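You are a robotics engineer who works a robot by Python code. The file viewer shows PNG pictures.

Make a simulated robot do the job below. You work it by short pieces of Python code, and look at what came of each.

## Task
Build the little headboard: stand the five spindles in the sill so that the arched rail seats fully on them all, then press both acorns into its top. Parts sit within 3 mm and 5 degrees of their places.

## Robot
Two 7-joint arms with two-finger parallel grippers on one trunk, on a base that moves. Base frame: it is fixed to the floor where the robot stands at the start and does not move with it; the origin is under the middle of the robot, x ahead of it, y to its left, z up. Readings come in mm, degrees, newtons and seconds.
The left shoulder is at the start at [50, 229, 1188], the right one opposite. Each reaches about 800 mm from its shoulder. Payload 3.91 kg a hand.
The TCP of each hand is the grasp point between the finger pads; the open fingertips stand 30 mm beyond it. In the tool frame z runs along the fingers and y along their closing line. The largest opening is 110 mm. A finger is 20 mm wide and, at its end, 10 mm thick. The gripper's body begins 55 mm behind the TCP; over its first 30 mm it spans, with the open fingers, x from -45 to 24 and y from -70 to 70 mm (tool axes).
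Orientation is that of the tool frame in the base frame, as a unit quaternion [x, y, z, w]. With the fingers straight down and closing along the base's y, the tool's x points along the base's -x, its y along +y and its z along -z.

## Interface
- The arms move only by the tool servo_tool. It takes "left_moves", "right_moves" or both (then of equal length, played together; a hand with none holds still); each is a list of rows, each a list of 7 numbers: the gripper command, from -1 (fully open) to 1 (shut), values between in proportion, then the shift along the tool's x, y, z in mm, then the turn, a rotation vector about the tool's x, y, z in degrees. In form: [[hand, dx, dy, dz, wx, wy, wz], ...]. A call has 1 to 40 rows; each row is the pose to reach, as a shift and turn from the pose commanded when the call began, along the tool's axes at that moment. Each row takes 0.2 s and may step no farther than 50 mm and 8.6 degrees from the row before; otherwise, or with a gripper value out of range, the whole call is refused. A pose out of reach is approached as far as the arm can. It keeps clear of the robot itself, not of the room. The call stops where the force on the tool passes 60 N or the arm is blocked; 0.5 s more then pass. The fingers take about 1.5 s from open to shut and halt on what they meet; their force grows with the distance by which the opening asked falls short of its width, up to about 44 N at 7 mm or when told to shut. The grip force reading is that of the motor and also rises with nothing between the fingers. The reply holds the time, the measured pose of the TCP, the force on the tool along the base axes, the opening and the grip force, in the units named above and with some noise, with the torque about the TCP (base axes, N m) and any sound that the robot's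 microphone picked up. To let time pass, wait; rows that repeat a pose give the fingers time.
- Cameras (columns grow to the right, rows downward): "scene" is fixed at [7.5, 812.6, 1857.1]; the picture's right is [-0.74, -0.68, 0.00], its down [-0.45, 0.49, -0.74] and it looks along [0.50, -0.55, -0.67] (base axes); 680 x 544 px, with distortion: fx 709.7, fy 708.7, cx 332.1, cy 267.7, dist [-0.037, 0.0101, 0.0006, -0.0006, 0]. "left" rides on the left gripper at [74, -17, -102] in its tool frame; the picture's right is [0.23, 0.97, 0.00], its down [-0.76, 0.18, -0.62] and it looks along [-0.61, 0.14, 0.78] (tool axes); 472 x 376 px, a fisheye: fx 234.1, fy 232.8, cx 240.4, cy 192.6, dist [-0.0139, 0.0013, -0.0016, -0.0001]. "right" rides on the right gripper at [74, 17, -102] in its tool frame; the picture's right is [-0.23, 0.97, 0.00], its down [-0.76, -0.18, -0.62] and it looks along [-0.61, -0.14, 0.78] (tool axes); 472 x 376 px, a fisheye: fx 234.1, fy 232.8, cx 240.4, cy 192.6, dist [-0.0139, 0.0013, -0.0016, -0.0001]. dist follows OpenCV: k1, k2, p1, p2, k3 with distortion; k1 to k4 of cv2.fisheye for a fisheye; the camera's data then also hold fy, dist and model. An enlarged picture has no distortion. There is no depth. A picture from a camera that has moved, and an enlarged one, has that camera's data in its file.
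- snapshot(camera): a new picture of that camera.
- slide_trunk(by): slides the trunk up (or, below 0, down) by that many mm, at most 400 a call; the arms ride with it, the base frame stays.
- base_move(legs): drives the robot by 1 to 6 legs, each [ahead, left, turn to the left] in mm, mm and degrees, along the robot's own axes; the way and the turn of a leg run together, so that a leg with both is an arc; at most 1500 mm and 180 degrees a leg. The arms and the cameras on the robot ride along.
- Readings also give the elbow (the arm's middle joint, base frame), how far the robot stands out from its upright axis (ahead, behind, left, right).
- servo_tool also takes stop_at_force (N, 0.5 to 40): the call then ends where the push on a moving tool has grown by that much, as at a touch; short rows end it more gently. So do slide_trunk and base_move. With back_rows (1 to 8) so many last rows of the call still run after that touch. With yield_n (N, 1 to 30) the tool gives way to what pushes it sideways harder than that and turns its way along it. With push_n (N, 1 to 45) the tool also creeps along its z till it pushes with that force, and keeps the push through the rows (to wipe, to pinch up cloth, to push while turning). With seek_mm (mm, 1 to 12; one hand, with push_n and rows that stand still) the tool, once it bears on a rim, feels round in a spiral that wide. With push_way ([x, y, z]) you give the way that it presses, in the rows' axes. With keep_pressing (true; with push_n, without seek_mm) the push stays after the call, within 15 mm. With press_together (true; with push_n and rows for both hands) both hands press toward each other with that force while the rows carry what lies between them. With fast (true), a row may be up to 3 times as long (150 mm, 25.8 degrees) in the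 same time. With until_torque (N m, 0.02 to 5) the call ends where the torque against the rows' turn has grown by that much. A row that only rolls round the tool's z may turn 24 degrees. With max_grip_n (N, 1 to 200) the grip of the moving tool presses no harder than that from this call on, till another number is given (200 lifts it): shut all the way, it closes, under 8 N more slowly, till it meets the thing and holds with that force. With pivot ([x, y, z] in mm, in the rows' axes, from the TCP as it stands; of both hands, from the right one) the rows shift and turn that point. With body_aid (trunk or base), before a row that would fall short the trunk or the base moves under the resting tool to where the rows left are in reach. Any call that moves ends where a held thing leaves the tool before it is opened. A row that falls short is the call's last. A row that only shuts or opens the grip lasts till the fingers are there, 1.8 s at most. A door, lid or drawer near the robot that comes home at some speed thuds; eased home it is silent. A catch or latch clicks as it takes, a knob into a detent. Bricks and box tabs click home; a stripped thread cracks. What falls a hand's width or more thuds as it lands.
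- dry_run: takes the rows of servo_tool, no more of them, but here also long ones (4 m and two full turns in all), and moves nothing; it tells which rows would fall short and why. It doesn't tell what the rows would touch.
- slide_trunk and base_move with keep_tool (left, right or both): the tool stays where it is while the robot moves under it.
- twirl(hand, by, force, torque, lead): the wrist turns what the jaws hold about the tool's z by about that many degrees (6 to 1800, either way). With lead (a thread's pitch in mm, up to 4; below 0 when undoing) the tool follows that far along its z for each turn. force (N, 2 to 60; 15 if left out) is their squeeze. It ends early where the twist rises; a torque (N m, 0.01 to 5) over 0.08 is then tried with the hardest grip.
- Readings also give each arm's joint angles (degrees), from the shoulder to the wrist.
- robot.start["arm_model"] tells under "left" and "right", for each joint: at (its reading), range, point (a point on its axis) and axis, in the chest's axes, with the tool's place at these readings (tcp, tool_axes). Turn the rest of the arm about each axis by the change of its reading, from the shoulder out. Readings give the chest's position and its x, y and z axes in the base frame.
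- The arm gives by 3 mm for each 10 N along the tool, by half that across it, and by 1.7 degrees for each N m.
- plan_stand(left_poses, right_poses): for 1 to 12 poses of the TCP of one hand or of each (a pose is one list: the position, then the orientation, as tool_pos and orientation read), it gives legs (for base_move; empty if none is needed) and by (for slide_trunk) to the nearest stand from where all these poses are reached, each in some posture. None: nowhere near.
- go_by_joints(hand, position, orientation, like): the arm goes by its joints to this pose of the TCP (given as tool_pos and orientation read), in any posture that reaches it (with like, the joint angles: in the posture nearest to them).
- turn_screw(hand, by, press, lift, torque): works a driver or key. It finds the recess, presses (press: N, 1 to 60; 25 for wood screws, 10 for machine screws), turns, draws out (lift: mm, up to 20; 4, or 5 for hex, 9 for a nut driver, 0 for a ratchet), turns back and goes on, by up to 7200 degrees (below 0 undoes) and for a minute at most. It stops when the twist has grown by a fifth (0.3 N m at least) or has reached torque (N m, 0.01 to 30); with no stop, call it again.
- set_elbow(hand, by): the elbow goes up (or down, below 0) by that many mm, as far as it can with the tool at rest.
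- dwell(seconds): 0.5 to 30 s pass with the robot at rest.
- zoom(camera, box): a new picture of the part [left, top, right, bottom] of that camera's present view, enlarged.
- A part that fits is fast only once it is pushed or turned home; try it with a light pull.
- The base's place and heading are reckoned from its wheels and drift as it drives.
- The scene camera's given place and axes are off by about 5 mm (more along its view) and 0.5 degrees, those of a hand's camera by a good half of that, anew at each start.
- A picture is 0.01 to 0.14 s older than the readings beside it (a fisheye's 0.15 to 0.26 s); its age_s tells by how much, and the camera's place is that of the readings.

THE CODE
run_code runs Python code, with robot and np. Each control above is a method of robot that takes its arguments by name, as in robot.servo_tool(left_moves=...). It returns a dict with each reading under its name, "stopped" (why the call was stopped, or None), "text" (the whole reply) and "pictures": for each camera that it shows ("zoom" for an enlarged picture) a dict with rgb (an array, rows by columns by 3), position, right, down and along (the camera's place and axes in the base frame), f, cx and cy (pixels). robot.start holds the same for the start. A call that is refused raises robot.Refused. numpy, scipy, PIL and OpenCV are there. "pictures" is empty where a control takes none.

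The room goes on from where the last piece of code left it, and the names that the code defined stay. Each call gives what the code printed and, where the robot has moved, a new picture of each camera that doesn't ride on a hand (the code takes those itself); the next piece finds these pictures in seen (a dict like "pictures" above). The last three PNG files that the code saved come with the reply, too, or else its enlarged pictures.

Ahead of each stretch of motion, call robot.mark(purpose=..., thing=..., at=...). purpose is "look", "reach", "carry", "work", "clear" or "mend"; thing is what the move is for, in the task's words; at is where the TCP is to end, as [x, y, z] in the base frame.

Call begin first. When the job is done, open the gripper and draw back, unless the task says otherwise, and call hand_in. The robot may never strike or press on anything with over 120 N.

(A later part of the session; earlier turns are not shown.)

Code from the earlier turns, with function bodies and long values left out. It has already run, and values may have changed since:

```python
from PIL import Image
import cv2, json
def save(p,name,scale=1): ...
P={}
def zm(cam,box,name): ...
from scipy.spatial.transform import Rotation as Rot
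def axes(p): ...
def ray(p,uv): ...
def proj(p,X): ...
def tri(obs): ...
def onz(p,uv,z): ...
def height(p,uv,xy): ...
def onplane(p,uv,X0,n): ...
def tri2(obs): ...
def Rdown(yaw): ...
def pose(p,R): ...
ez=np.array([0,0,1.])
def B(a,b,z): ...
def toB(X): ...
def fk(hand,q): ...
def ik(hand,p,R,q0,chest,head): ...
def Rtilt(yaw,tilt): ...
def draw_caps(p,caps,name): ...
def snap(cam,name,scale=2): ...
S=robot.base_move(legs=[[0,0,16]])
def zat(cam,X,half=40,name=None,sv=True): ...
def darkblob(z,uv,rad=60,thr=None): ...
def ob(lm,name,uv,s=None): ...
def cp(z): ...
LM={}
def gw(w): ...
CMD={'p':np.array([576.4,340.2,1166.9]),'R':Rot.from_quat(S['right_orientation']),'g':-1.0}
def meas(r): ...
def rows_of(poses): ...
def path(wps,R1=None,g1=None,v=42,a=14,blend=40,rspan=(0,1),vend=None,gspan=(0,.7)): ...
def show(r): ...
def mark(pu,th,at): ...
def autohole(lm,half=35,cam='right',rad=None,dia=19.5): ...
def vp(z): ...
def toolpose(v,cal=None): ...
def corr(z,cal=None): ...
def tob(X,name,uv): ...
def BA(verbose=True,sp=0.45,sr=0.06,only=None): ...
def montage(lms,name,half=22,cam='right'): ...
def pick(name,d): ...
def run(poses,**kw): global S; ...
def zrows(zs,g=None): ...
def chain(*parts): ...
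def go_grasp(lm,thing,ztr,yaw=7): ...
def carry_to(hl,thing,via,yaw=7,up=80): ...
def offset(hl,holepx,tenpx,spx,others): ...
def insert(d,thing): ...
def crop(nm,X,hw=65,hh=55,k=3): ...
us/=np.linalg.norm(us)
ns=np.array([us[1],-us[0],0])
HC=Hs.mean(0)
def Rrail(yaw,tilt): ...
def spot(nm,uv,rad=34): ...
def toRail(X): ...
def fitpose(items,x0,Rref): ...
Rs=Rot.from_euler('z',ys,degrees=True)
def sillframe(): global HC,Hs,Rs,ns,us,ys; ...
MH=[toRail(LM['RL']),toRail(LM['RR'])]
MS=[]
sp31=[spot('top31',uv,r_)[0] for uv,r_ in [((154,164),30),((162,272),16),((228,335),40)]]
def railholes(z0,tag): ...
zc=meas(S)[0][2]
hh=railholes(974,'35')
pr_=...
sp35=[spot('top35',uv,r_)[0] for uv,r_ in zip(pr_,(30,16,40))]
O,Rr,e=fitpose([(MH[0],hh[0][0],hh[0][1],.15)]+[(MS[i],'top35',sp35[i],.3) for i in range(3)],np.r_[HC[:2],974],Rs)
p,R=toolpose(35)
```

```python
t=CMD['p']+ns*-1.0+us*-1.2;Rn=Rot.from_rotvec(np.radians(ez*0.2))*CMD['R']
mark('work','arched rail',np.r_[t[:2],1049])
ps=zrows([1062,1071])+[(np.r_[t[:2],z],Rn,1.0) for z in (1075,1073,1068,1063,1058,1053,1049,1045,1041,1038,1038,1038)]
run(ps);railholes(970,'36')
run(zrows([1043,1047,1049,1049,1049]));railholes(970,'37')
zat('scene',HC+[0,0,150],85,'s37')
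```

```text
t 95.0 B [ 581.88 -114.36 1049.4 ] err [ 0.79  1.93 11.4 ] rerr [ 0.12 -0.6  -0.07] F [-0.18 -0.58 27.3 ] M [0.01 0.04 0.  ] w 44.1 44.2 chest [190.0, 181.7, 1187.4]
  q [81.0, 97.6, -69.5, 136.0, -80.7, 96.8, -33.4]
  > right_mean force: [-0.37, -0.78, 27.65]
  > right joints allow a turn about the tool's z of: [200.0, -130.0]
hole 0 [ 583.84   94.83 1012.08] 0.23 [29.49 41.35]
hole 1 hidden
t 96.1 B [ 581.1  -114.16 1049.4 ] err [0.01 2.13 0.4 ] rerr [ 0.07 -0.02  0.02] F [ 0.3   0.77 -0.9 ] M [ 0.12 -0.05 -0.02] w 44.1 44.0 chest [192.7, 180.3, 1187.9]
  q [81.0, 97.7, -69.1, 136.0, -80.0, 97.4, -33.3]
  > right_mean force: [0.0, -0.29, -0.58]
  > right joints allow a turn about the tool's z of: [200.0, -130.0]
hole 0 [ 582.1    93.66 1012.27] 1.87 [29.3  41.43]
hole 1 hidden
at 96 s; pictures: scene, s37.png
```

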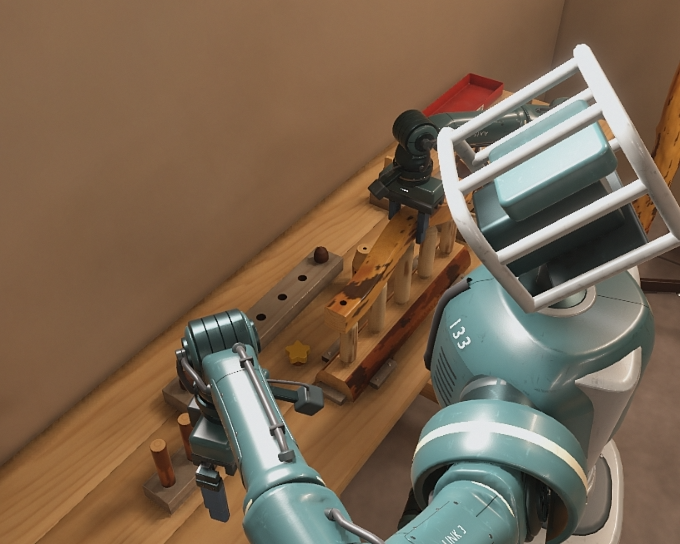

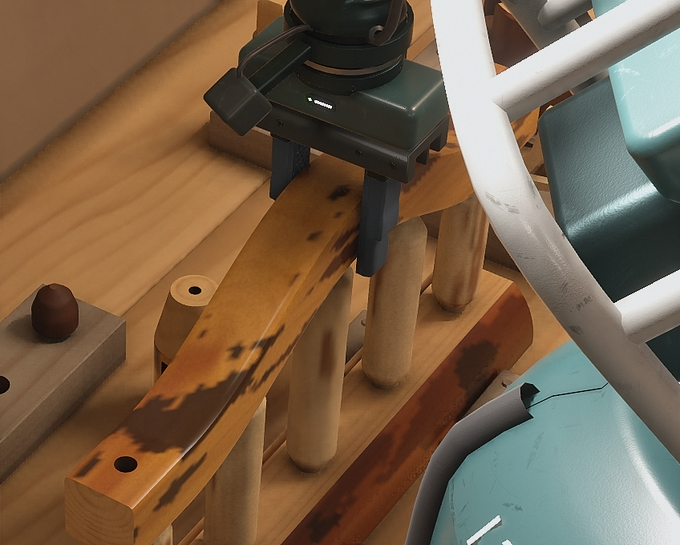

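```python
CMD['p']=CMD['p']+B(.2,1.0,0)
mark('clear','arched rail',CMD['p']+[0,0,70])
run(zrows([CMD['p'][2]],gw(62)))
railholes(970,'38')
Ra=Rdown(-83)
ga=np.r_[LM['A0'][:2],874.3]
mark('reach','acorn',ga)
ps=path([np.r_[CMD['p'][:2],1138],B(700,60,1120),ga+[0,0,110],ga],Ra,v=42,a=11,blend=[28,100,60])
q=np.array(S['right_joint angles']);ch=np.array(S['chest position'])
for p,R,g_ in ps:
    q,e,el=ik('right',p,R,q,ch,24.6);print(toB(p),toB(el))
d=robot.dry_run(right_moves=rows_of(ps))['text'];print(d);assert d.startswith('every')
run(ps);print('elbow',toB(S['right_elbow']))
hh=railholes(970,'39')
snap('right','r39');zat('right',LM['A0']-[0,0,15],70,'z39');zat('scene',HC+[0,0,150],85,'s39')
```

```text
t 96.9 B [ 578.97 -114.29 1048.1 ] err [-2.32  1.   -0.9 ] rerr [0.16 0.05 0.02] F [-0.07  0.21 -0.5 ] M [0.02 0.02 0.04] w 61.9 0.1 chest [192.6, 180.3, 1188.0]
  q [80.9, 97.7, -69.3, 136.1, -80.2, 97.2, -33.4]
  > right_mean force: [0.02, 0.15, -0.23]
  > right joints allow a turn about the tool's z of: [200.0, -130.0]
hole 0 [ 583.46   94.57 1014.06] 0.23 [29.26 41.5 ]
hole 1 hidden
[ 581.29 -115.29 1056.35] [ 402.37 -351.27 1198.5 ]
[ 581.29 -115.29 1074.19] [ 406.77 -350.2  1198.04]
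[ 581.29 -115.29 1102.52] [ 416.58 -347.53 1197.68]
[ 589.7  -102.88 1134.71] [ 449.02 -336.08 1198.3 ]
[ 612.06  -69.86 1133.33] [ 491.29 -314.59 1197.83]
[ 634.45  -36.8  1129.94] [ 527.15 -289.13 1197.07]
[ 656.58   -3.65 1125.94] [ 557.22 -260.85 1196.43]
[ 677.38   29.84 1118.86] [ 581.52 -231.3  1195.12]
[ 696.47   63.44 1108.34] [ 600.8  -201.17 1192.71]
[ 713.65   96.84 1094.42] [ 615.72 -170.83 1189.02]
[ 728.7   129.7  1077.16] [ 626.75 -140.5  1183.9 ]
[ 742.2   162.   1057.67] [ 634.36 -109.71 1177.82]
[ 755.54  194.24 1037.97] [ 638.79  -76.99 1171.97]
[ 768.88  226.49 1018.27] [ 639.6   -41.63 1166.65]
[781.37 256.66 995.3 ] [ 636.01   -5.21 1160.18]
[789.51 276.35 961.75] [ 629.39   22.01 1147.52]
[791.88 282.07 924.67] [ 623.72   33.43 1131.06]
[791.88 282.08 897.39] [ 619.8    37.54 1118.46]
[791.88 282.08 880.6 ] [ 616.8    41.02 1110.87]
[791.88 282.08 874.3 ] [ 615.55   42.54 1108.06]
every row is in reach
t 101.4 B [793.16 282.81 873.1 ] err [ 1.28  0.73 -1.2 ] rerr [0.18 0.31 0.06] F [-0.27  0.24  0.5 ] M [-0.04 -0.   -0.02] w 61.9 0.0 chest [192.6, 180.3, 1188.3]
  q [77.7, 3.1, -91.3, 42.4, -96.6, 79.5, -32.5]
  > right joints allow a turn about the tool's z of: [200.0, -140.0]
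elbow [ 617.86   42.94 1120.2 ]
hole 0 [ 583.3    94.46 1013.92] 0.42 [30.17 43.57]
hole 1 hidden
at 101 s; pictures: scene, r39.png, z39.png, s39.png
```

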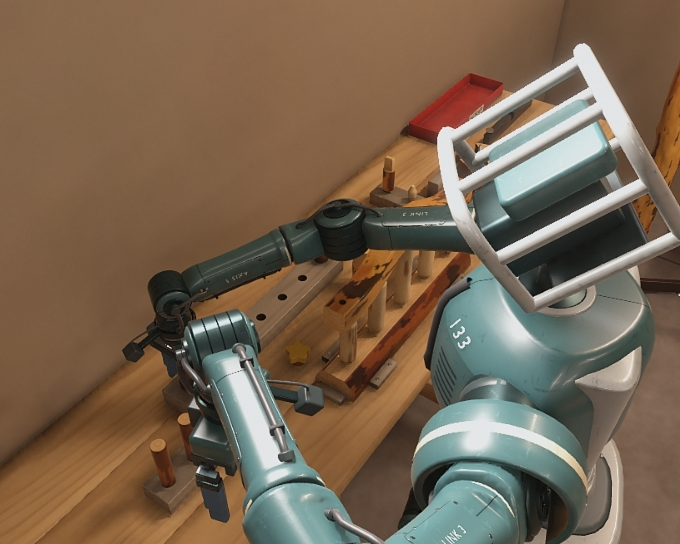

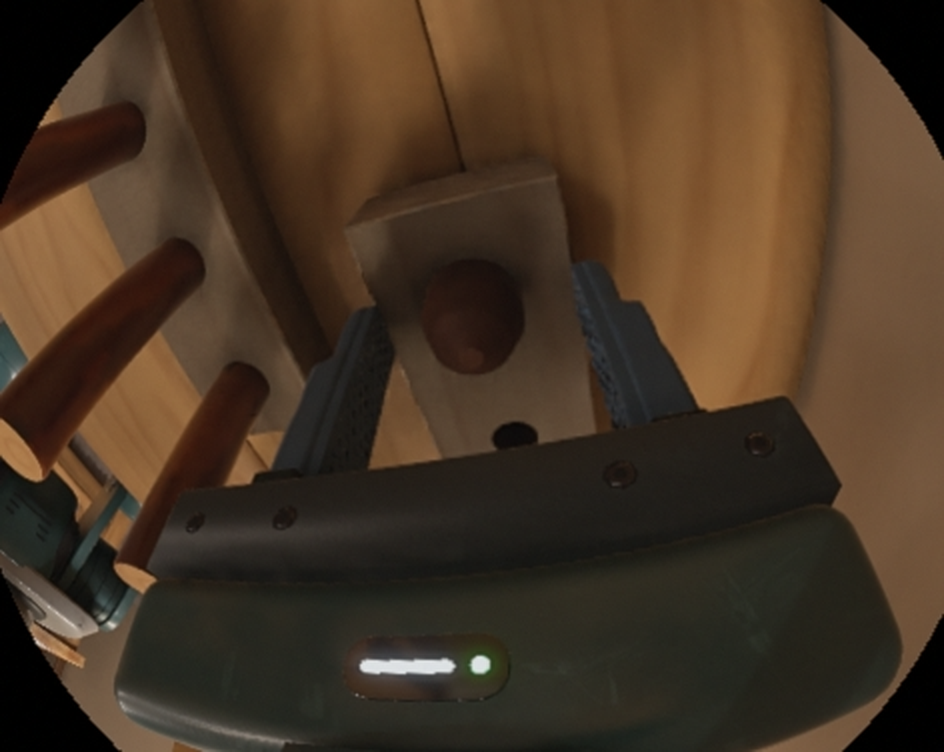

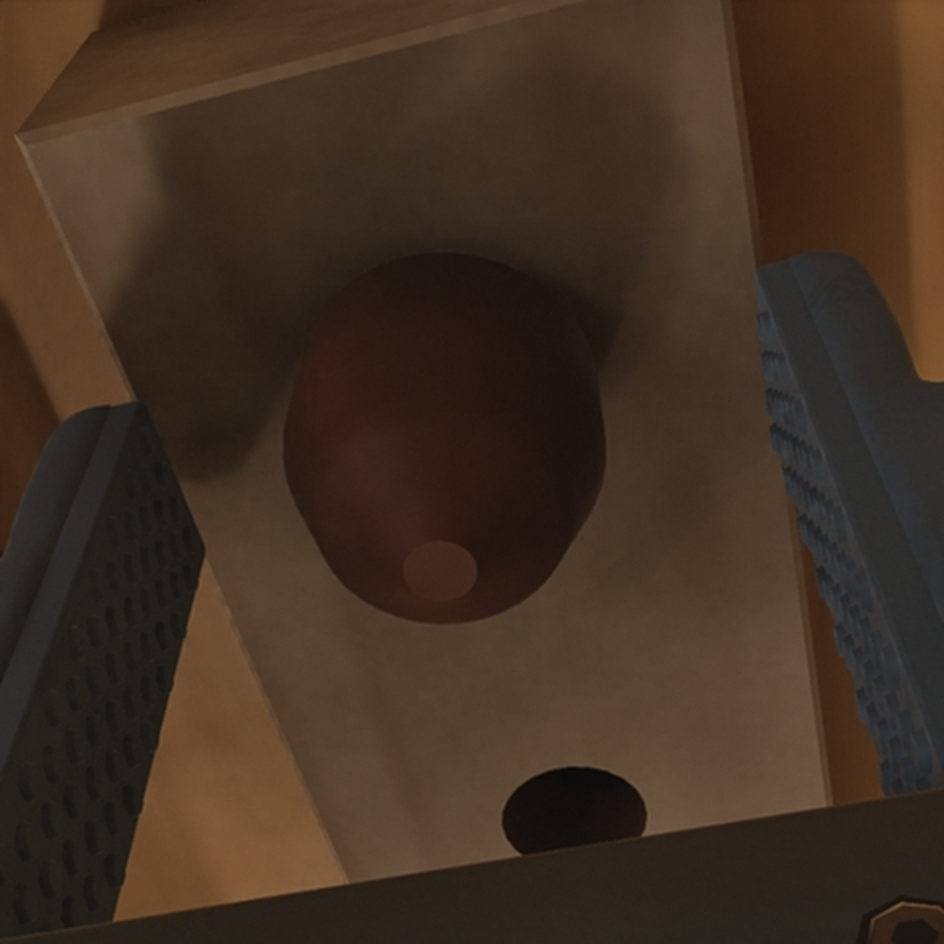

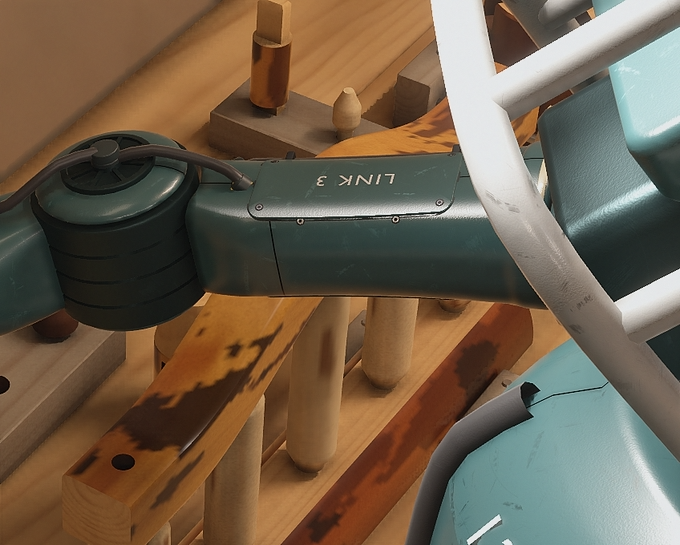

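```python
ob('A0','z39',(441,571));ob('Q0','z39',(574,817));ob('K0','z39',(21,139))
BA(only='A');sillframe()
p,R=toolpose(39);ia=R.inv().apply(LM['A0']-p);print('acorn in hand',ia,'cmd err',toB(p-CMD['p']))
assert np.linalg.norm(ia[:2])<3
CMD['p']=(p*2+CMD['p'])/3
ga=np.r_[LM['A0'][:2],874.0]
run([(ga,Ra,gw(45)),(ga,Ra,1.0)])
zat('right',LM['A0']-[0,0,15],70,'z40',False)
assert 27<S['right_gripper_width']<34
CMD['R']=Rot.from_rotvec(np.radians(B(.12,.1,.03)))*CMD['R']
hl=onz(cp(hh[0][0]),hh[0][1],1013.2);print(toB(hl))
mark('carry','acorn',np.r_[hl[:2],1048])
ps=path([ga+[0,0,100],B(690,190,1095),np.r_[hl[:2],1108],np.r_[hl[:2],1084]],Ra,v=38,a=9,blend=[50,80,22])
run(ps)
snap('right','r41');zat('right',CMD['p']-[0,0,40],60,'z41');zat('scene',hl+[0,0,25],45,'s41')
```

```text
scene [-4.99 -0.92 -3.74 -0.15 -0.47 -0.47] [2.04 1.44 1.68 0.06 0.1  0.06]
right [-1.68  0.96 -1.16 -0.04  0.01 -0.04] [0.34 0.28 0.47 0.08 0.05 0.04]
('v', 31) [ 0.42  0.78  0.12  0.04 -0.03  0.03] 
('v', 35) [-0.26 -0.07 -0.08 -0.    0.01 -0.  ] 
('v', 39) [ 0.23 -0.3   0.73  0.    0.01 -0.01] 
A0 [791.65 282.41 873.87] [0.3  0.31 0.54]
A1 [ 796.13 -137.67  873.52] [0.39 0.41 0.68]
rms 0.6529414869116511 [('K0', 'scene', 0, 2.0), ('K1', 'scene', 0, 1.5), ('H4', 'right', 18, 1.4), ('T1', 'right', 1, 1.4)]
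tool res [0.65 0.55 1.1  0.38 1.02 0.98 1.15 1.37 1.79]
acorn in hand [ 1.53 -0.92  0.14] cmd err [ 0.68 -1.2  -0.3 ]
t 102.3 B [792.05 282.75 873.2 ] err [ 0.4   0.34 -0.8 ] rerr [-0.09 -0.08  0.13] F [-0.38  0.96  0.  ] M [-0.04 -0.02 -0.01] w 30.7 44.4 chest [192.6, 180.4, 1188.3]
  q [77.7, 2.8, -91.6, 42.5, -96.8, 79.6, -32.1]
  > right joints allow a turn about the tool's z of: [200.0, -140.0]
[ 583.64   93.91 1013.2 ]
t 105.9 B [ 582.29   96.59 1085.1 ] err [-1.35  2.68  1.1 ] rerr [-0.09 -0.08  0.13] F [-0.37  0.25 -0.1 ] M [-0.01 -0.01  0.  ] w 30.7 44.1 chest [192.0, 179.8, 1187.0]
  q [95.9, 49.1, -77.9, 127.8, -76.6, 100.6, 7.8]
  > right joints allow a turn about the tool's z of: [170.0, -180.0]
at 106 s; pictures: scene, r41.png, z41.png, s41.png
```

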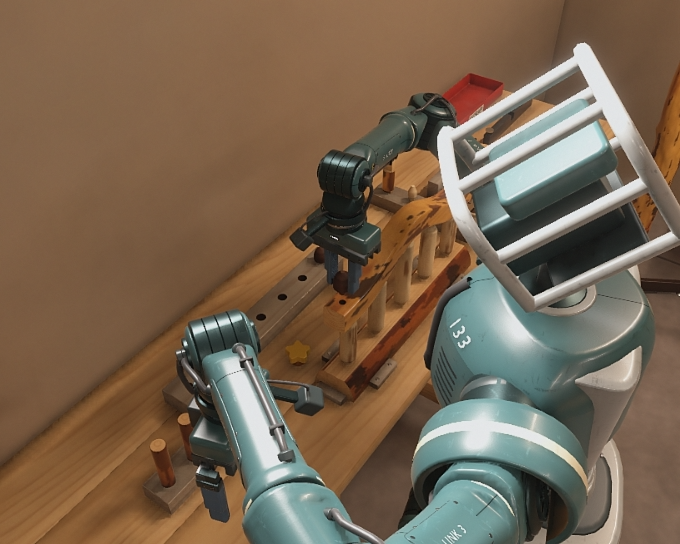

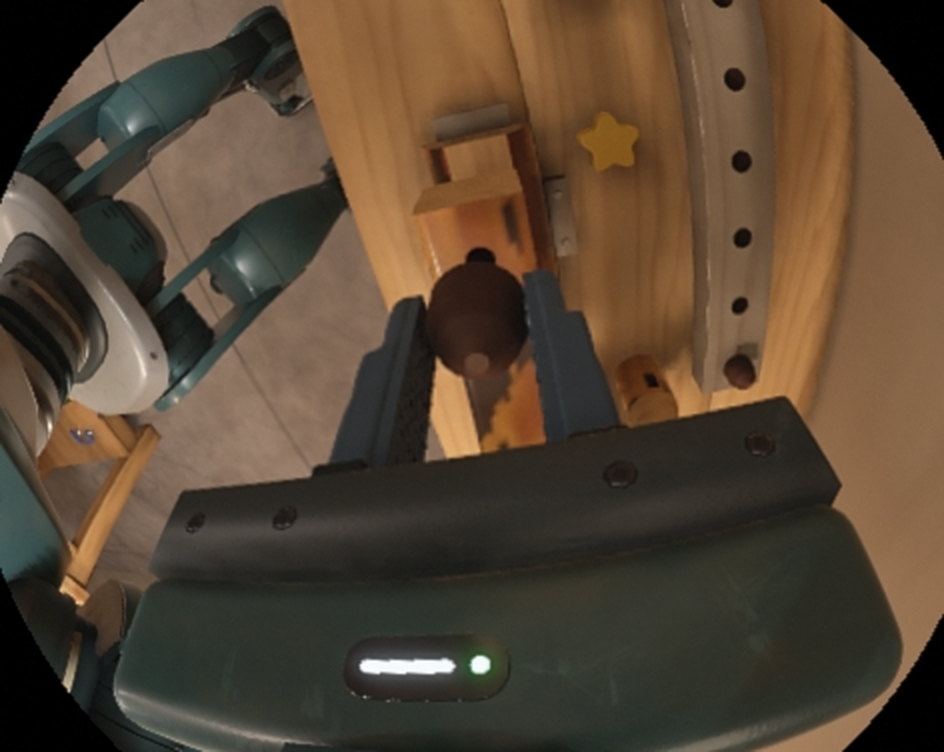

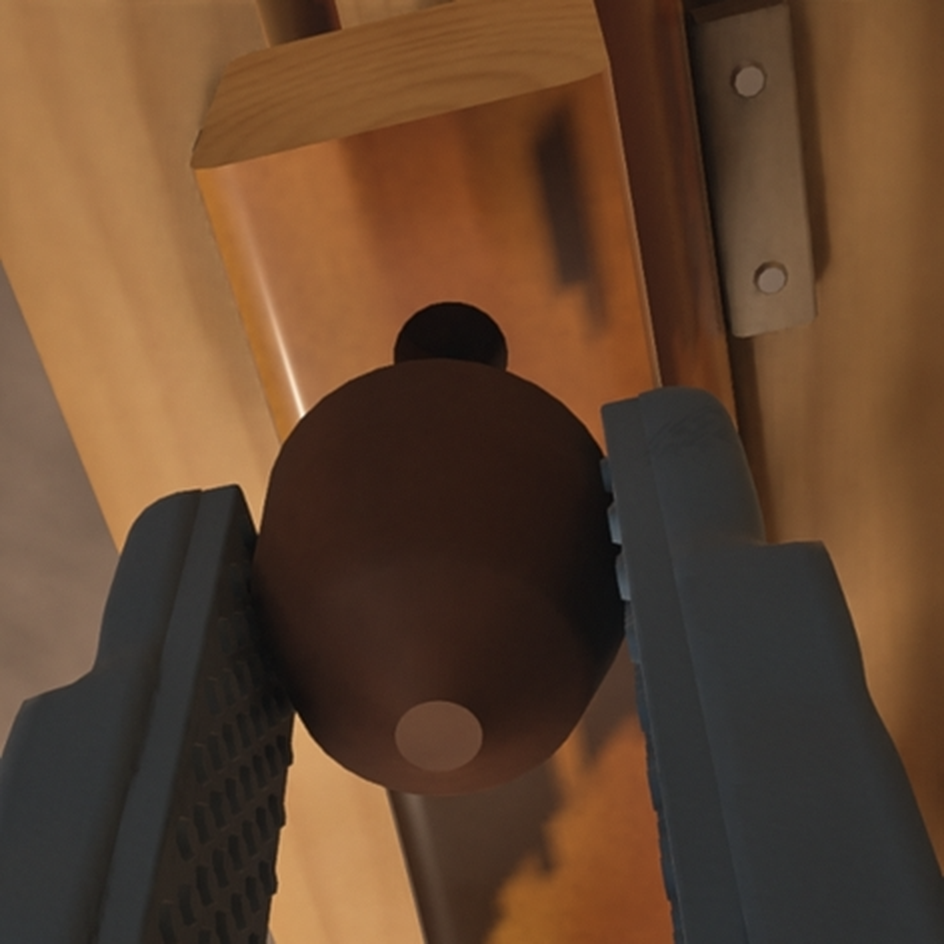

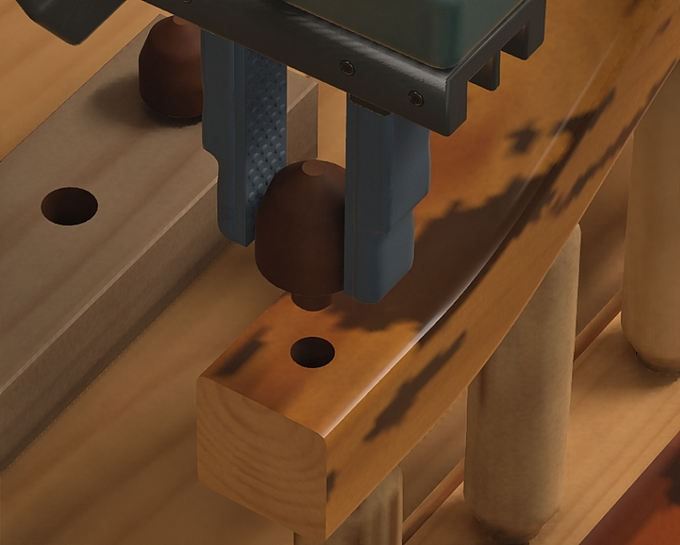

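```python
autohole('Q2',dia=19.3);autohole('Q3',dia=19.3)
BA(only='A');sillframe()
def h2(uv): return (np.array(uv,float)+.5)/2-.5
b=darkblob(P['s41'],np.array([312.5,352]),rad=34,thr=55);print(b)
Xh,e=tri([(cp('s41'),b[1] if b else (312.5,352)),(cp('z41'),h2((451,356)))]);print('hole',toB(Xh),e,Rs.inv().apply(Xh-HC)-MH[0])
Xa,e=tri([(cp('s41'),(312.5,169)),(cp('z41'),h2((439,736)))]);print('acorn top',toB(Xa),e,toB(Xa-Xh))
Xp,e=height(cp('s41'),(311.5,294),Xa);print('peg edge',toB(Xp),e)
p,R=toolpose(41);print('in hand',R.inv().apply(Xa-p),R.inv().apply(onz(cp('z41'),h2((439,736)),p[2])-p),'cmd err',toB(p-CMD['p']))
print('hand only',toB(onz(cp('z41'),h2((439,736)),p[2])-onz(cp('z41'),h2((451,356)),1013.2)))
```

```text
Q2 [177.63 283.64] [42.18 64.39] (np.float64(1.974477406550171), array([179.13, 282.35]), array([43.2 , 66.01])) True
Q3 [189.36 267.61] [41.36 61.94] (np.float64(1.7511537764657132), array([190.83, 268.55]), array([42.23, 63.13])) True
scene [-4.94 -0.81 -3.89 -0.16 -0.47 -0.48] [2.01 1.44 1.65 0.06 0.1  0.06]
right [-1.7   0.97 -1.11 -0.05 -0.   -0.04] [0.33 0.28 0.47 0.07 0.05 0.04]
('v', 35) [-0.22 -0.06 -0.07 -0.    0.01 -0.  ] 
('v', 39) [ 0.27 -0.31  0.72  0.    0.01 -0.01] 
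('v', 41) [-0.12 -0.03 -0.09 -0.    0.02 -0.  ] 
A0 [791.69 282.38 873.84] [0.28 0.3  0.54]
A1 [ 796.16 -137.71  873.49] [0.39 0.41 0.68]
rms 0.6511522434216624 [('K0', 'scene', 0, 2.0), ('K1', 'scene', 0, 1.5), ('H4', 'right', 18, 1.4), ('T1', 'right', 1, 1.4)]
tool res [0.65 0.55 1.09 0.38 1.02 0.99 1.15 1.36 1.77]
(np.float64(0.15304963410015066), array([312.36, 352.06]), array([29.88, 42.38]))
hole [ 583.04   94.88 1014.07] [0.19 0.19] [ -0.44   0.05 125.98]
acorn top [ 582.41   95.69 1084.24] [0.4 0.4] [-0.63  0.81 70.18]
peg edge [ 582.63   95.84 1037.56] 0.2630156961638111
in hand [ 0.44  0.28 -0.14] [-0.13  0.13  0.  ] cmd err [-1.51  1.34  0.11]
hand only [-0.8   0.43 70.91]
at 106 s; pictures: 466_zoom.png, 468_zoom.png
```

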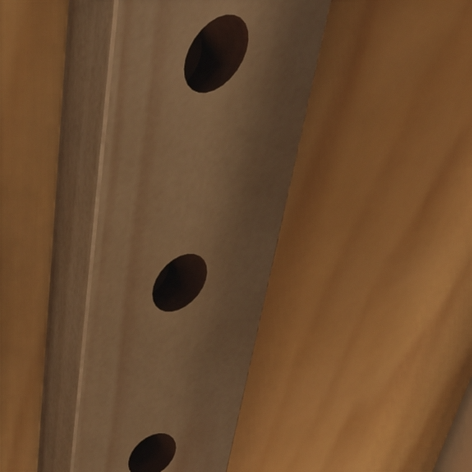

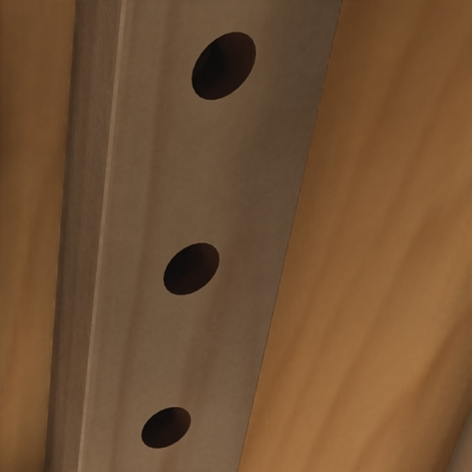

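```python
CMD['p']=CMD['p']+B(-1.2,1.1,.1)
t=CMD['p']+B(.55,-.75,0)
mark('carry','acorn',np.r_[t[:2],1049])
run(path([t-[0,0,10],np.r_[t[:2],1042]],v=4,a=4,blend=4),stop_at_force=10)
def acorn_state(tag,H):
    zat('right',meas(S)[0]-[0,0,40],60,'z'+tag);zat('scene',H+[0,0,25],45,'s'+tag)
acorn_state('42',hl)
```

```text
t 108.8 B [ 583.63   95.21 1050.4 ] err [0.64 0.95 0.  ] rerr [-0.09 -0.08  0.13] F [-0.6   0.08  0.8 ] M [0.   0.   0.03] w 30.7 43.8 chest [191.8, 179.8, 1186.9]
  q [91.6, 50.2, -80.3, 129.4, -82.2, 97.8, 7.3]
  > right joints allow a turn about the tool's z of: [160.0, -180.0]
  > heard: snap
  > stopped in row 12 (right hand): the force on the tool changed by as much as was asked; the commanded pose now lies on the row's line, as far along as the tool got
at 109 s; pictures: scene, z42.png, s42.png
```

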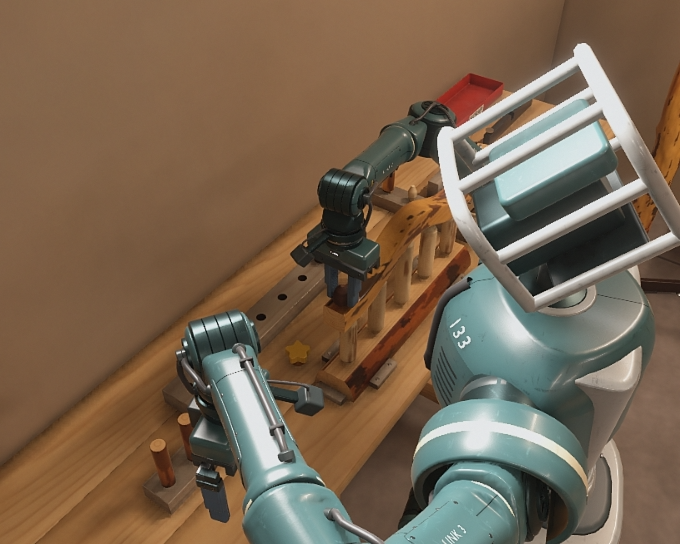

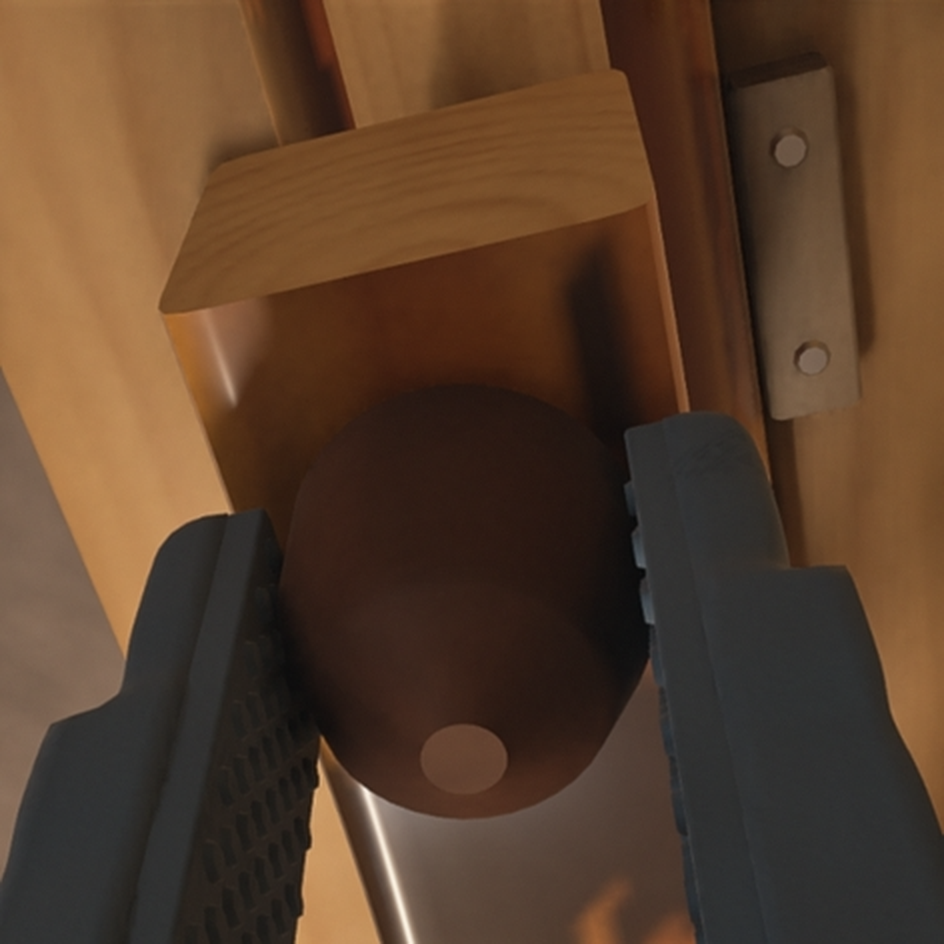

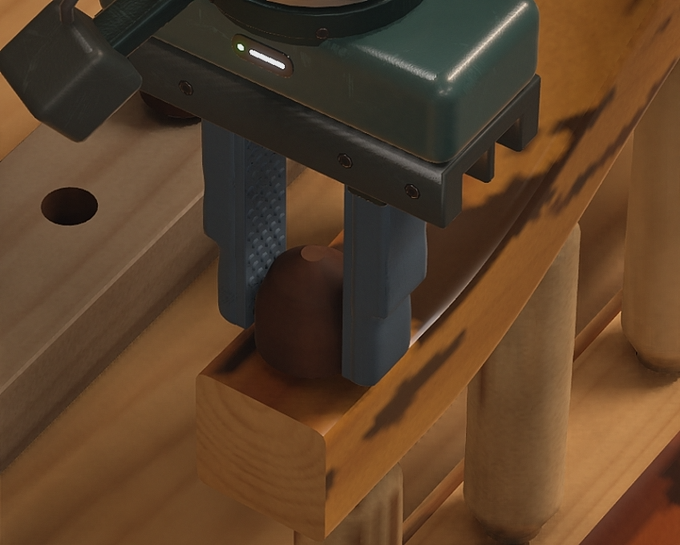

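```python
mark('work','acorn',CMD['p'])
z0=CMD['p'][2]
run(zrows([z0-3,z0-6.5,z0-6.5]));zat('scene',hl+[0,0,25],45,'s43',False)
run(zrows([z0-2,z0+1.5,z0+1.5,z0+1.5]));zat('scene',hl+[0,0,25],45,'s44',False)
Image.fromarray(np.hstack([P[k]['rgb'][200:545,180:430] for k in ('s42','s43','s44')])).resize((1500,690),Image.LANCZOS).save('cmp.png')
def shift(a,b,box):
    x0,y0,x1,y1=box;A=cv2.cvtColor(P[a]['rgb'],cv2.COLOR_RGB2GRAY).astype(np.float32);Bm=cv2.cvtColor(P[b]['rgb'],cv2.COLOR_RGB2GRAY).astype(np.float32)
    M=np.array([[1,0,x0],[0,1,y0]],np.float32);_,M=cv2.findTransformECC(A[y0:y1,x0:x1],Bm,M,cv2.MOTION_TRANSLATION);return M[:,2]-[x0,y0]
for k in ('s43','s44'): print(k,'rail',shift('s42',k,(300,395,400,520)),'acorn',shift('s42',k,(292,240,335,275)))
```

```text
t 109.7 B [ 584.15   96.15 1051.6 ] err [1.16 1.89 7.7 ] rerr [-0.02 -0.32  0.13] F [ 0.16  0.48 15.2 ] M [-0.07  0.05 -0.04] w 30.7 43.9 chest [191.3, 179.4, 1187.8]
  q [91.5, 50.1, -80.3, 129.3, -82.5, 97.8, 7.3]
  > right joints allow a turn about the tool's z of: [160.0, -180.0]
t 110.6 B [ 583.91   95.08 1052.5 ] err [0.92 0.81 0.6 ] rerr [-0.   -0.    0.22] F [ 0.21  0.07 -2.4 ] M [ 0.06  0.02 -0.02] w 30.7 44.1 chest [192.2, 180.9, 1187.9]
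  q [91.5, 50.2, -80.1, 129.4, -82.1, 97.9, 7.3]
  > right_mean force: [0.19, 0.21, -2.25]
  > right joints allow a turn about the tool's z of: [160.0, -180.0]
s43 rail [-2.37  0.69] acorn [-2.19  0.68]
s44 rail [-0.21 -0.23] acorn [-0.31 -0.33]
at 111 s; pictures: scene, cmp.png
```

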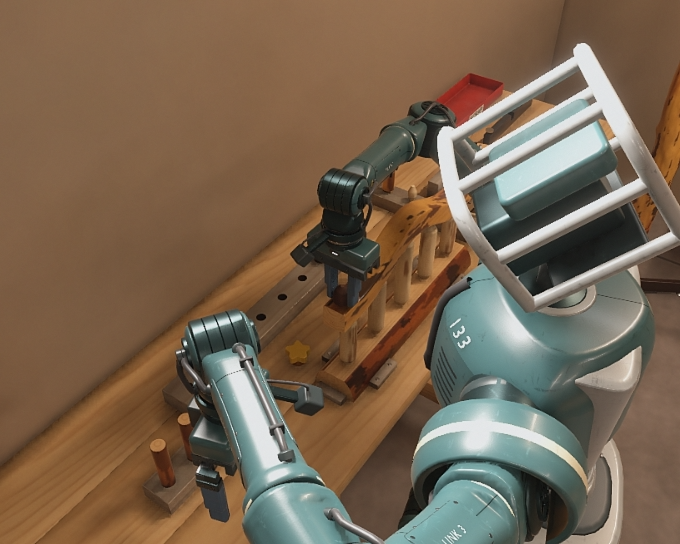

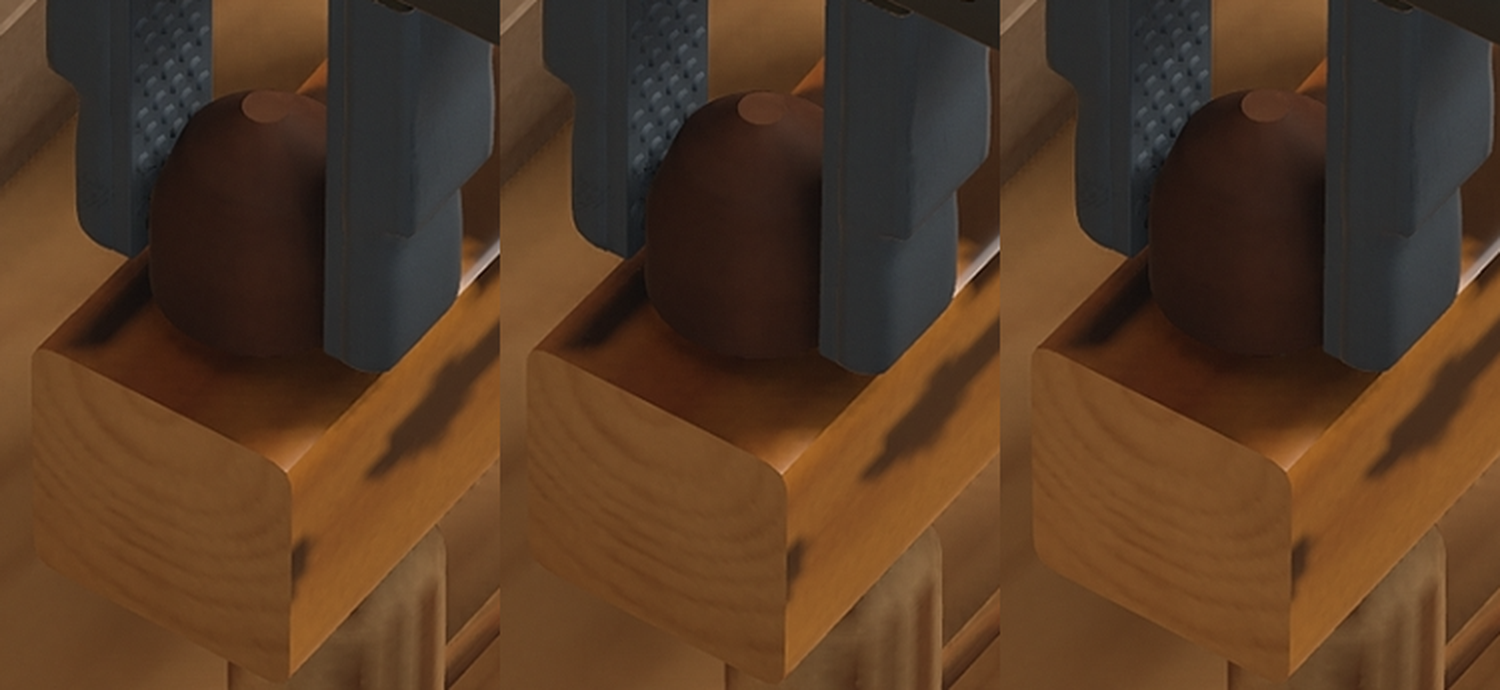

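```python
CMD['p']=CMD['p']+B(.4,.4,.6)
mark('clear','acorn',CMD['p']+[0,0,55])
z0=CMD['p'][2]-1.2
run(zrows([z0])+zrows([z0],gw(62)))
ga=np.r_[LM['A1'][:2],873.8]
ps=path([np.r_[CMD['p'][:2],1118],B(700,-10,1085),ga+[0,0,115],ga],Ra,v=42,a=11,blend=[28,80,60])
railpts=np.array([HC+us*s_+ez*(1014-HC[2]+57*np.cos(np.pi*min(abs(s_),180)/360)**2) for s_ in np.linspace(-236,236,40)])
def segd(a,b,X):
    t_=np.clip((X-a)@(b-a)/((b-a)@(b-a)),0,1);return np.linalg.norm(X-(a+t_[:,None]*(b-a)),axis=1).min()
q=np.array(S['right_joint angles']);ch=np.array(S['chest position']);sh=ch+Rot.from_euler('z',24.6,degrees=True).apply([50,-229,0])
for p,R,g_ in ps:
    q,e,el=ik('right',p,R,q,ch,24.6);print(toB(p),toB(el),round(segd(el,p+[0,0,190],railpts)),round(segd(sh,el,railpts)))
print(robot.dry_run(right_moves=rows_of(ps))['text'], toB(S['right_elbow']))
```

```text
t 111.5 B [ 583.21   95.07 1050.4 ] err [-0.18  0.4  -0.9 ] rerr [-0.09 -0.08  0.22] F [0.12 0.19 0.  ] M [ 0.01 -0.01 -0.02] w 61.4 0.0 chest [192.1, 180.9, 1188.0]
  q [91.4, 50.2, -80.1, 129.4, -82.3, 97.8, 7.3]
  > right joints allow a turn about the tool's z of: [160.0, -180.0]
[ 583.39   94.66 1058.67] [ 599.5  -201.64 1200.44] 141 137
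[ 583.39   94.66 1076.59] [ 599.98 -199.88 1208.72] 150 144
[ 585.59   92.69 1104.58] [ 599.47 -198.54 1221.28] 163 154
[ 611.95   69.03 1109.92] [ 587.27 -219.26 1218.27] 166 157
[ 641.25   42.73 1101.63] [ 574.   -238.86 1210.6 ] 164 159
[ 669.68   16.09 1091.7 ] [ 562.15 -253.8  1204.33] 162 162
[ 696.17  -11.12 1078.49] [ 551.75 -265.39 1198.64] 159 164
[ 720.44  -38.64 1062.06] [ 543.04 -274.17 1193.37] 155 166
[ 742.33  -66.23 1042.65] [ 536.19 -280.54 1188.34] 151 167
[ 763.07  -93.76 1021.91] [ 532.07 -284.11 1183.64] 146 167
[ 781.83 -118.69  996.83] [ 531.27 -284.63 1178.07] 140 163
[ 793.37 -134.02  961.86] [ 532.75 -282.85 1169.74] 127 156
[ 796.16 -137.71  924.37] [ 535.14 -279.78 1160.02] 112 146
[ 796.16 -137.71  896.98] [ 537.56 -276.51 1152.24] 100 137
[ 796.16 -137.71  880.12] [ 539.41 -273.93 1147.08] 92 131
[ 796.16 -137.71  873.8 ] [ 540.17 -272.85 1145.07] 89 129
every row is in reach [ 598.81 -200.21 1195.5 ]
at 112 s; pictures: scene
```

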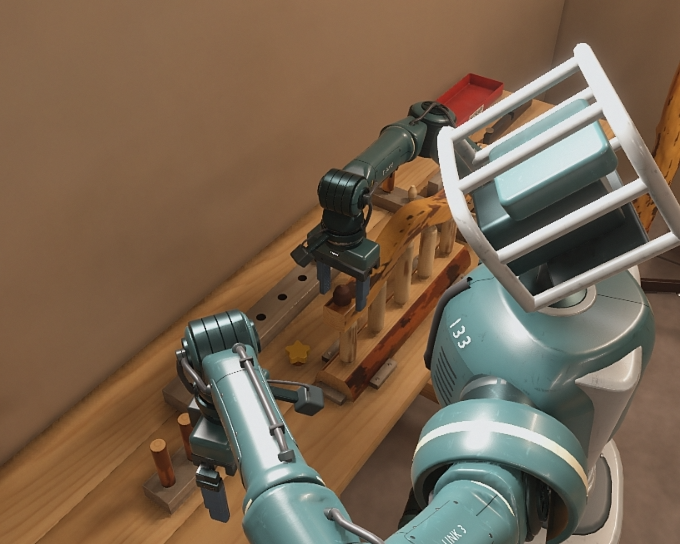

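```python
mark('reach','acorn',ga)
run(ps+[(ga,Ra,1.0)]);print('elbow',toB(S['right_elbow']))
zat('right',LM['A1']-[0,0,15],70,'z46');zat('scene',HC+[0,0,150],85,'s46')
montage(['A1','K2'],'m46')
```

```text
t 116.2 B [ 794.87 -138.32  873.9 ] err [-1.29 -0.61  0.1 ] rerr [0.   0.   0.22] F [0.05 0.4  1.  ] M [ 0.    0.01 -0.01] w 30.6 44.0 chest [192.1, 179.6, 1186.1]
  q [73.0, 66.8, -89.1, 81.1, -94.4, 74.6, -57.6]
  > right joints allow a turn about the tool's z of: [230.0, -110.0]
elbow [ 541.21 -276.81 1146.  ]
at 116 s; pictures: scene, z46.png, s46.png, m46.png
```

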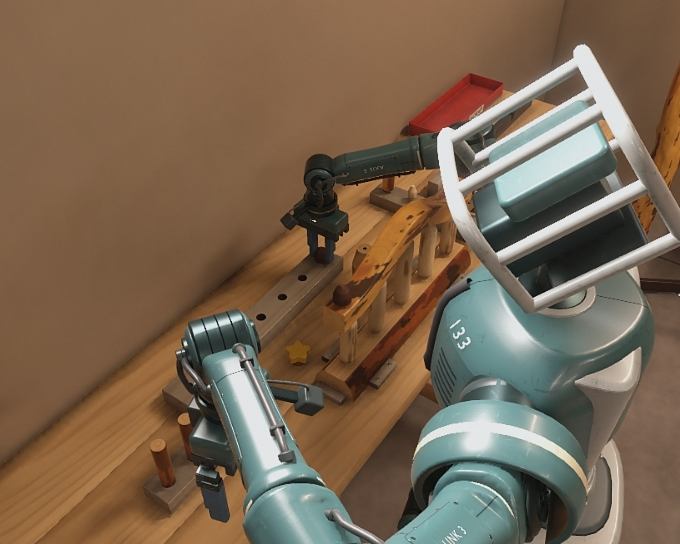

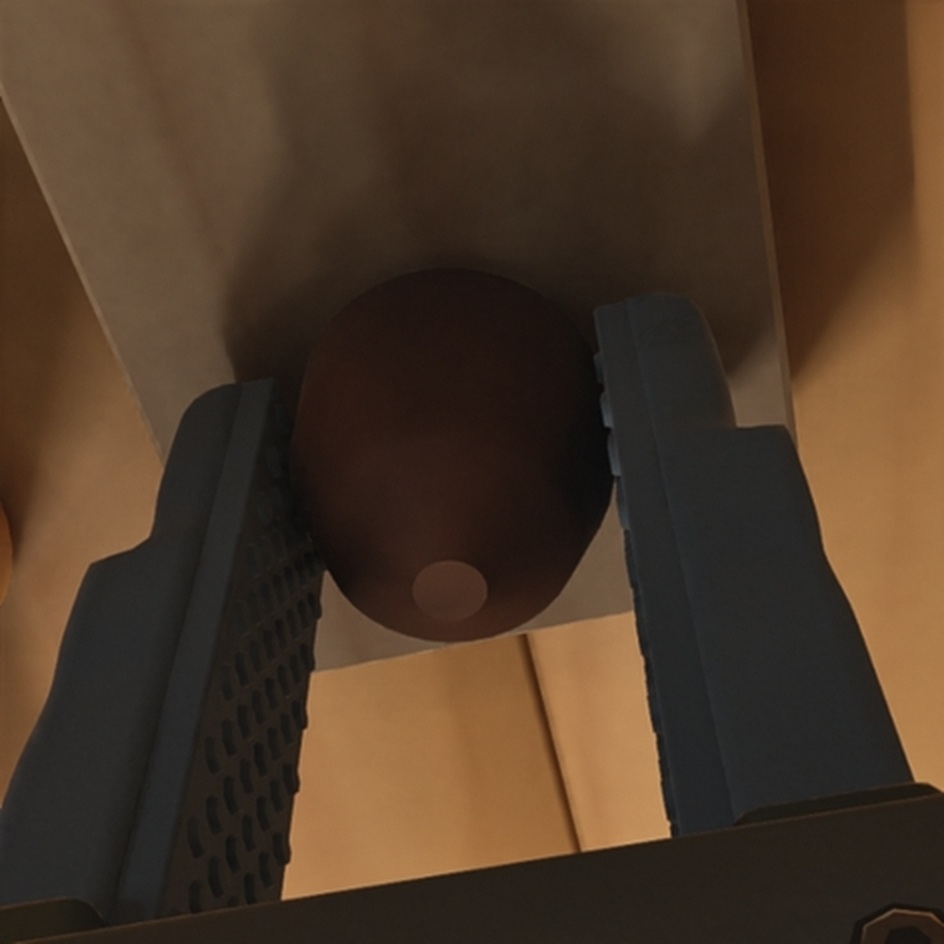

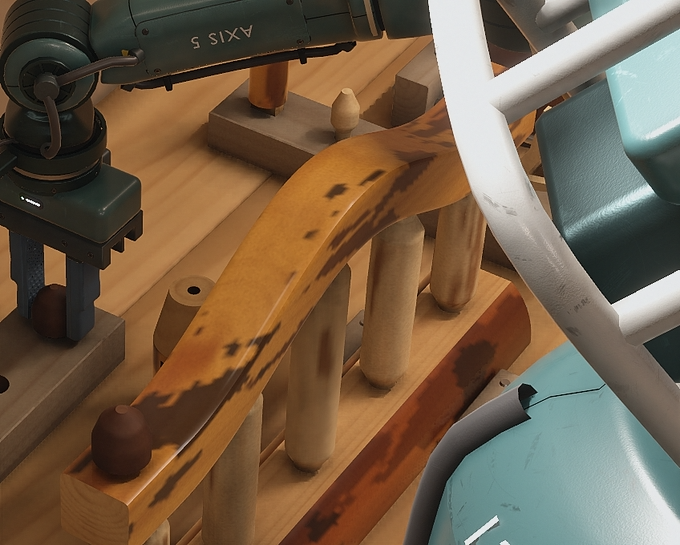

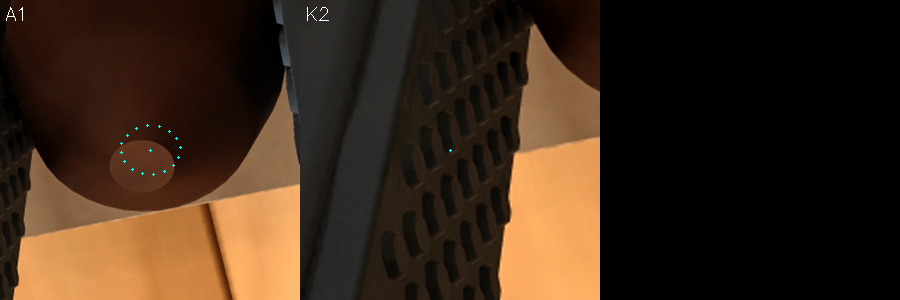

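```python
ob('A1','z46',(450,591));autohole('Q3',dia=19.3)
BA(only='A');sillframe()
def in_tool(nm,uv,zt):
    z=cp(nm);p,R=toolpose(P[nm]['view']);return R.inv().apply(onplane(z,h2(uv),p+R.apply([0,0,zt]),R.apply([0,0,1]))-p)
p,R=toolpose(46);ia=R.inv().apply(LM['A1']-p);print('in hand',ia,in_tool('z46',(450,591),0),'first',in_tool('z41',(439,736),0),'cmd err',toB(p-CMD['p']))
CMD['p']=(p+CMD['p'])/2
hr=np.r_[(HC+Rs.apply(MH[1]))[:2],1014]
mark('carry','acorn',np.r_[hr[:2],1050])
g=CMD['p'].copy()
ps=path([g+[0,0,125],B(690,-255,1100),np.r_[hr[:2],1114],np.r_[hr[:2],1090]],Ra,v=38,a=9,blend=[55,80,22])
d=robot.dry_run(right_moves=rows_of(ps))['text'];print(d);assert d.startswith('every')
run(ps)
snap('right','r47');zat('right',CMD['p']-[0,0,40],60,'z47');zat('scene',hr+[0,0,25],45,'s47')
```

```text
Q3 out
scene [-5.37  0.04 -4.32 -0.18 -0.51 -0.51] [2.01 1.42 1.65 0.06 0.1  0.06]
right [-1.42  1.19 -1.37 -0.08 -0.04 -0.03] [0.32 0.26 0.45 0.07 0.05 0.04]
('v', 39) [ 0.18 -0.5   0.72  0.01  0.01 -0.01] 
('v', 41) [-0.12 -0.05 -0.08 -0.    0.02 -0.  ] 
('v', 46) [ 0.46  0.91 -0.59 -0.    0.   -0.  ] 
A0 [791.67 282.42 874.12] [0.28 0.3  0.53]
A1 [ 795.77 -137.62  874.18] [0.32 0.37 0.61]
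rms 0.651227252537251 [('K0', 'scene', 0, 2.0), ('K1', 'scene', 0, 1.6), ('T1', 'right', 1, 1.4), ('H4', 'right', 18, 1.4)]
tool res [0.6  0.58 1.21 0.4  1.02 0.95 1.14 1.45 1.95]
in hand [ 1.14  0.42 -1.37] [0.12 0.14 0.  ] first [-0.11  0.2  -0.  ] cmd err [-0.81 -1.05 -0.99]
every row is in reach
t 119.8 B [ 579.6  -324.98 1090.3 ] err [-0.43 -0.08  0.3 ] rerr [0.   0.   0.22] F [ 0.09  0.69 -0.1 ] M [ 0.    0.   -0.04] w 30.6 43.8 chest [192.8, 180.1, 1189.5]
  q [78.5, 119.4, -66.8, 109.9, -80.1, 100.4, -80.0]
  > right joints allow a turn about the tool's z of: [270.0, -90.0]
at 120 s; pictures: scene, r47.png, z47.png, s47.png
```

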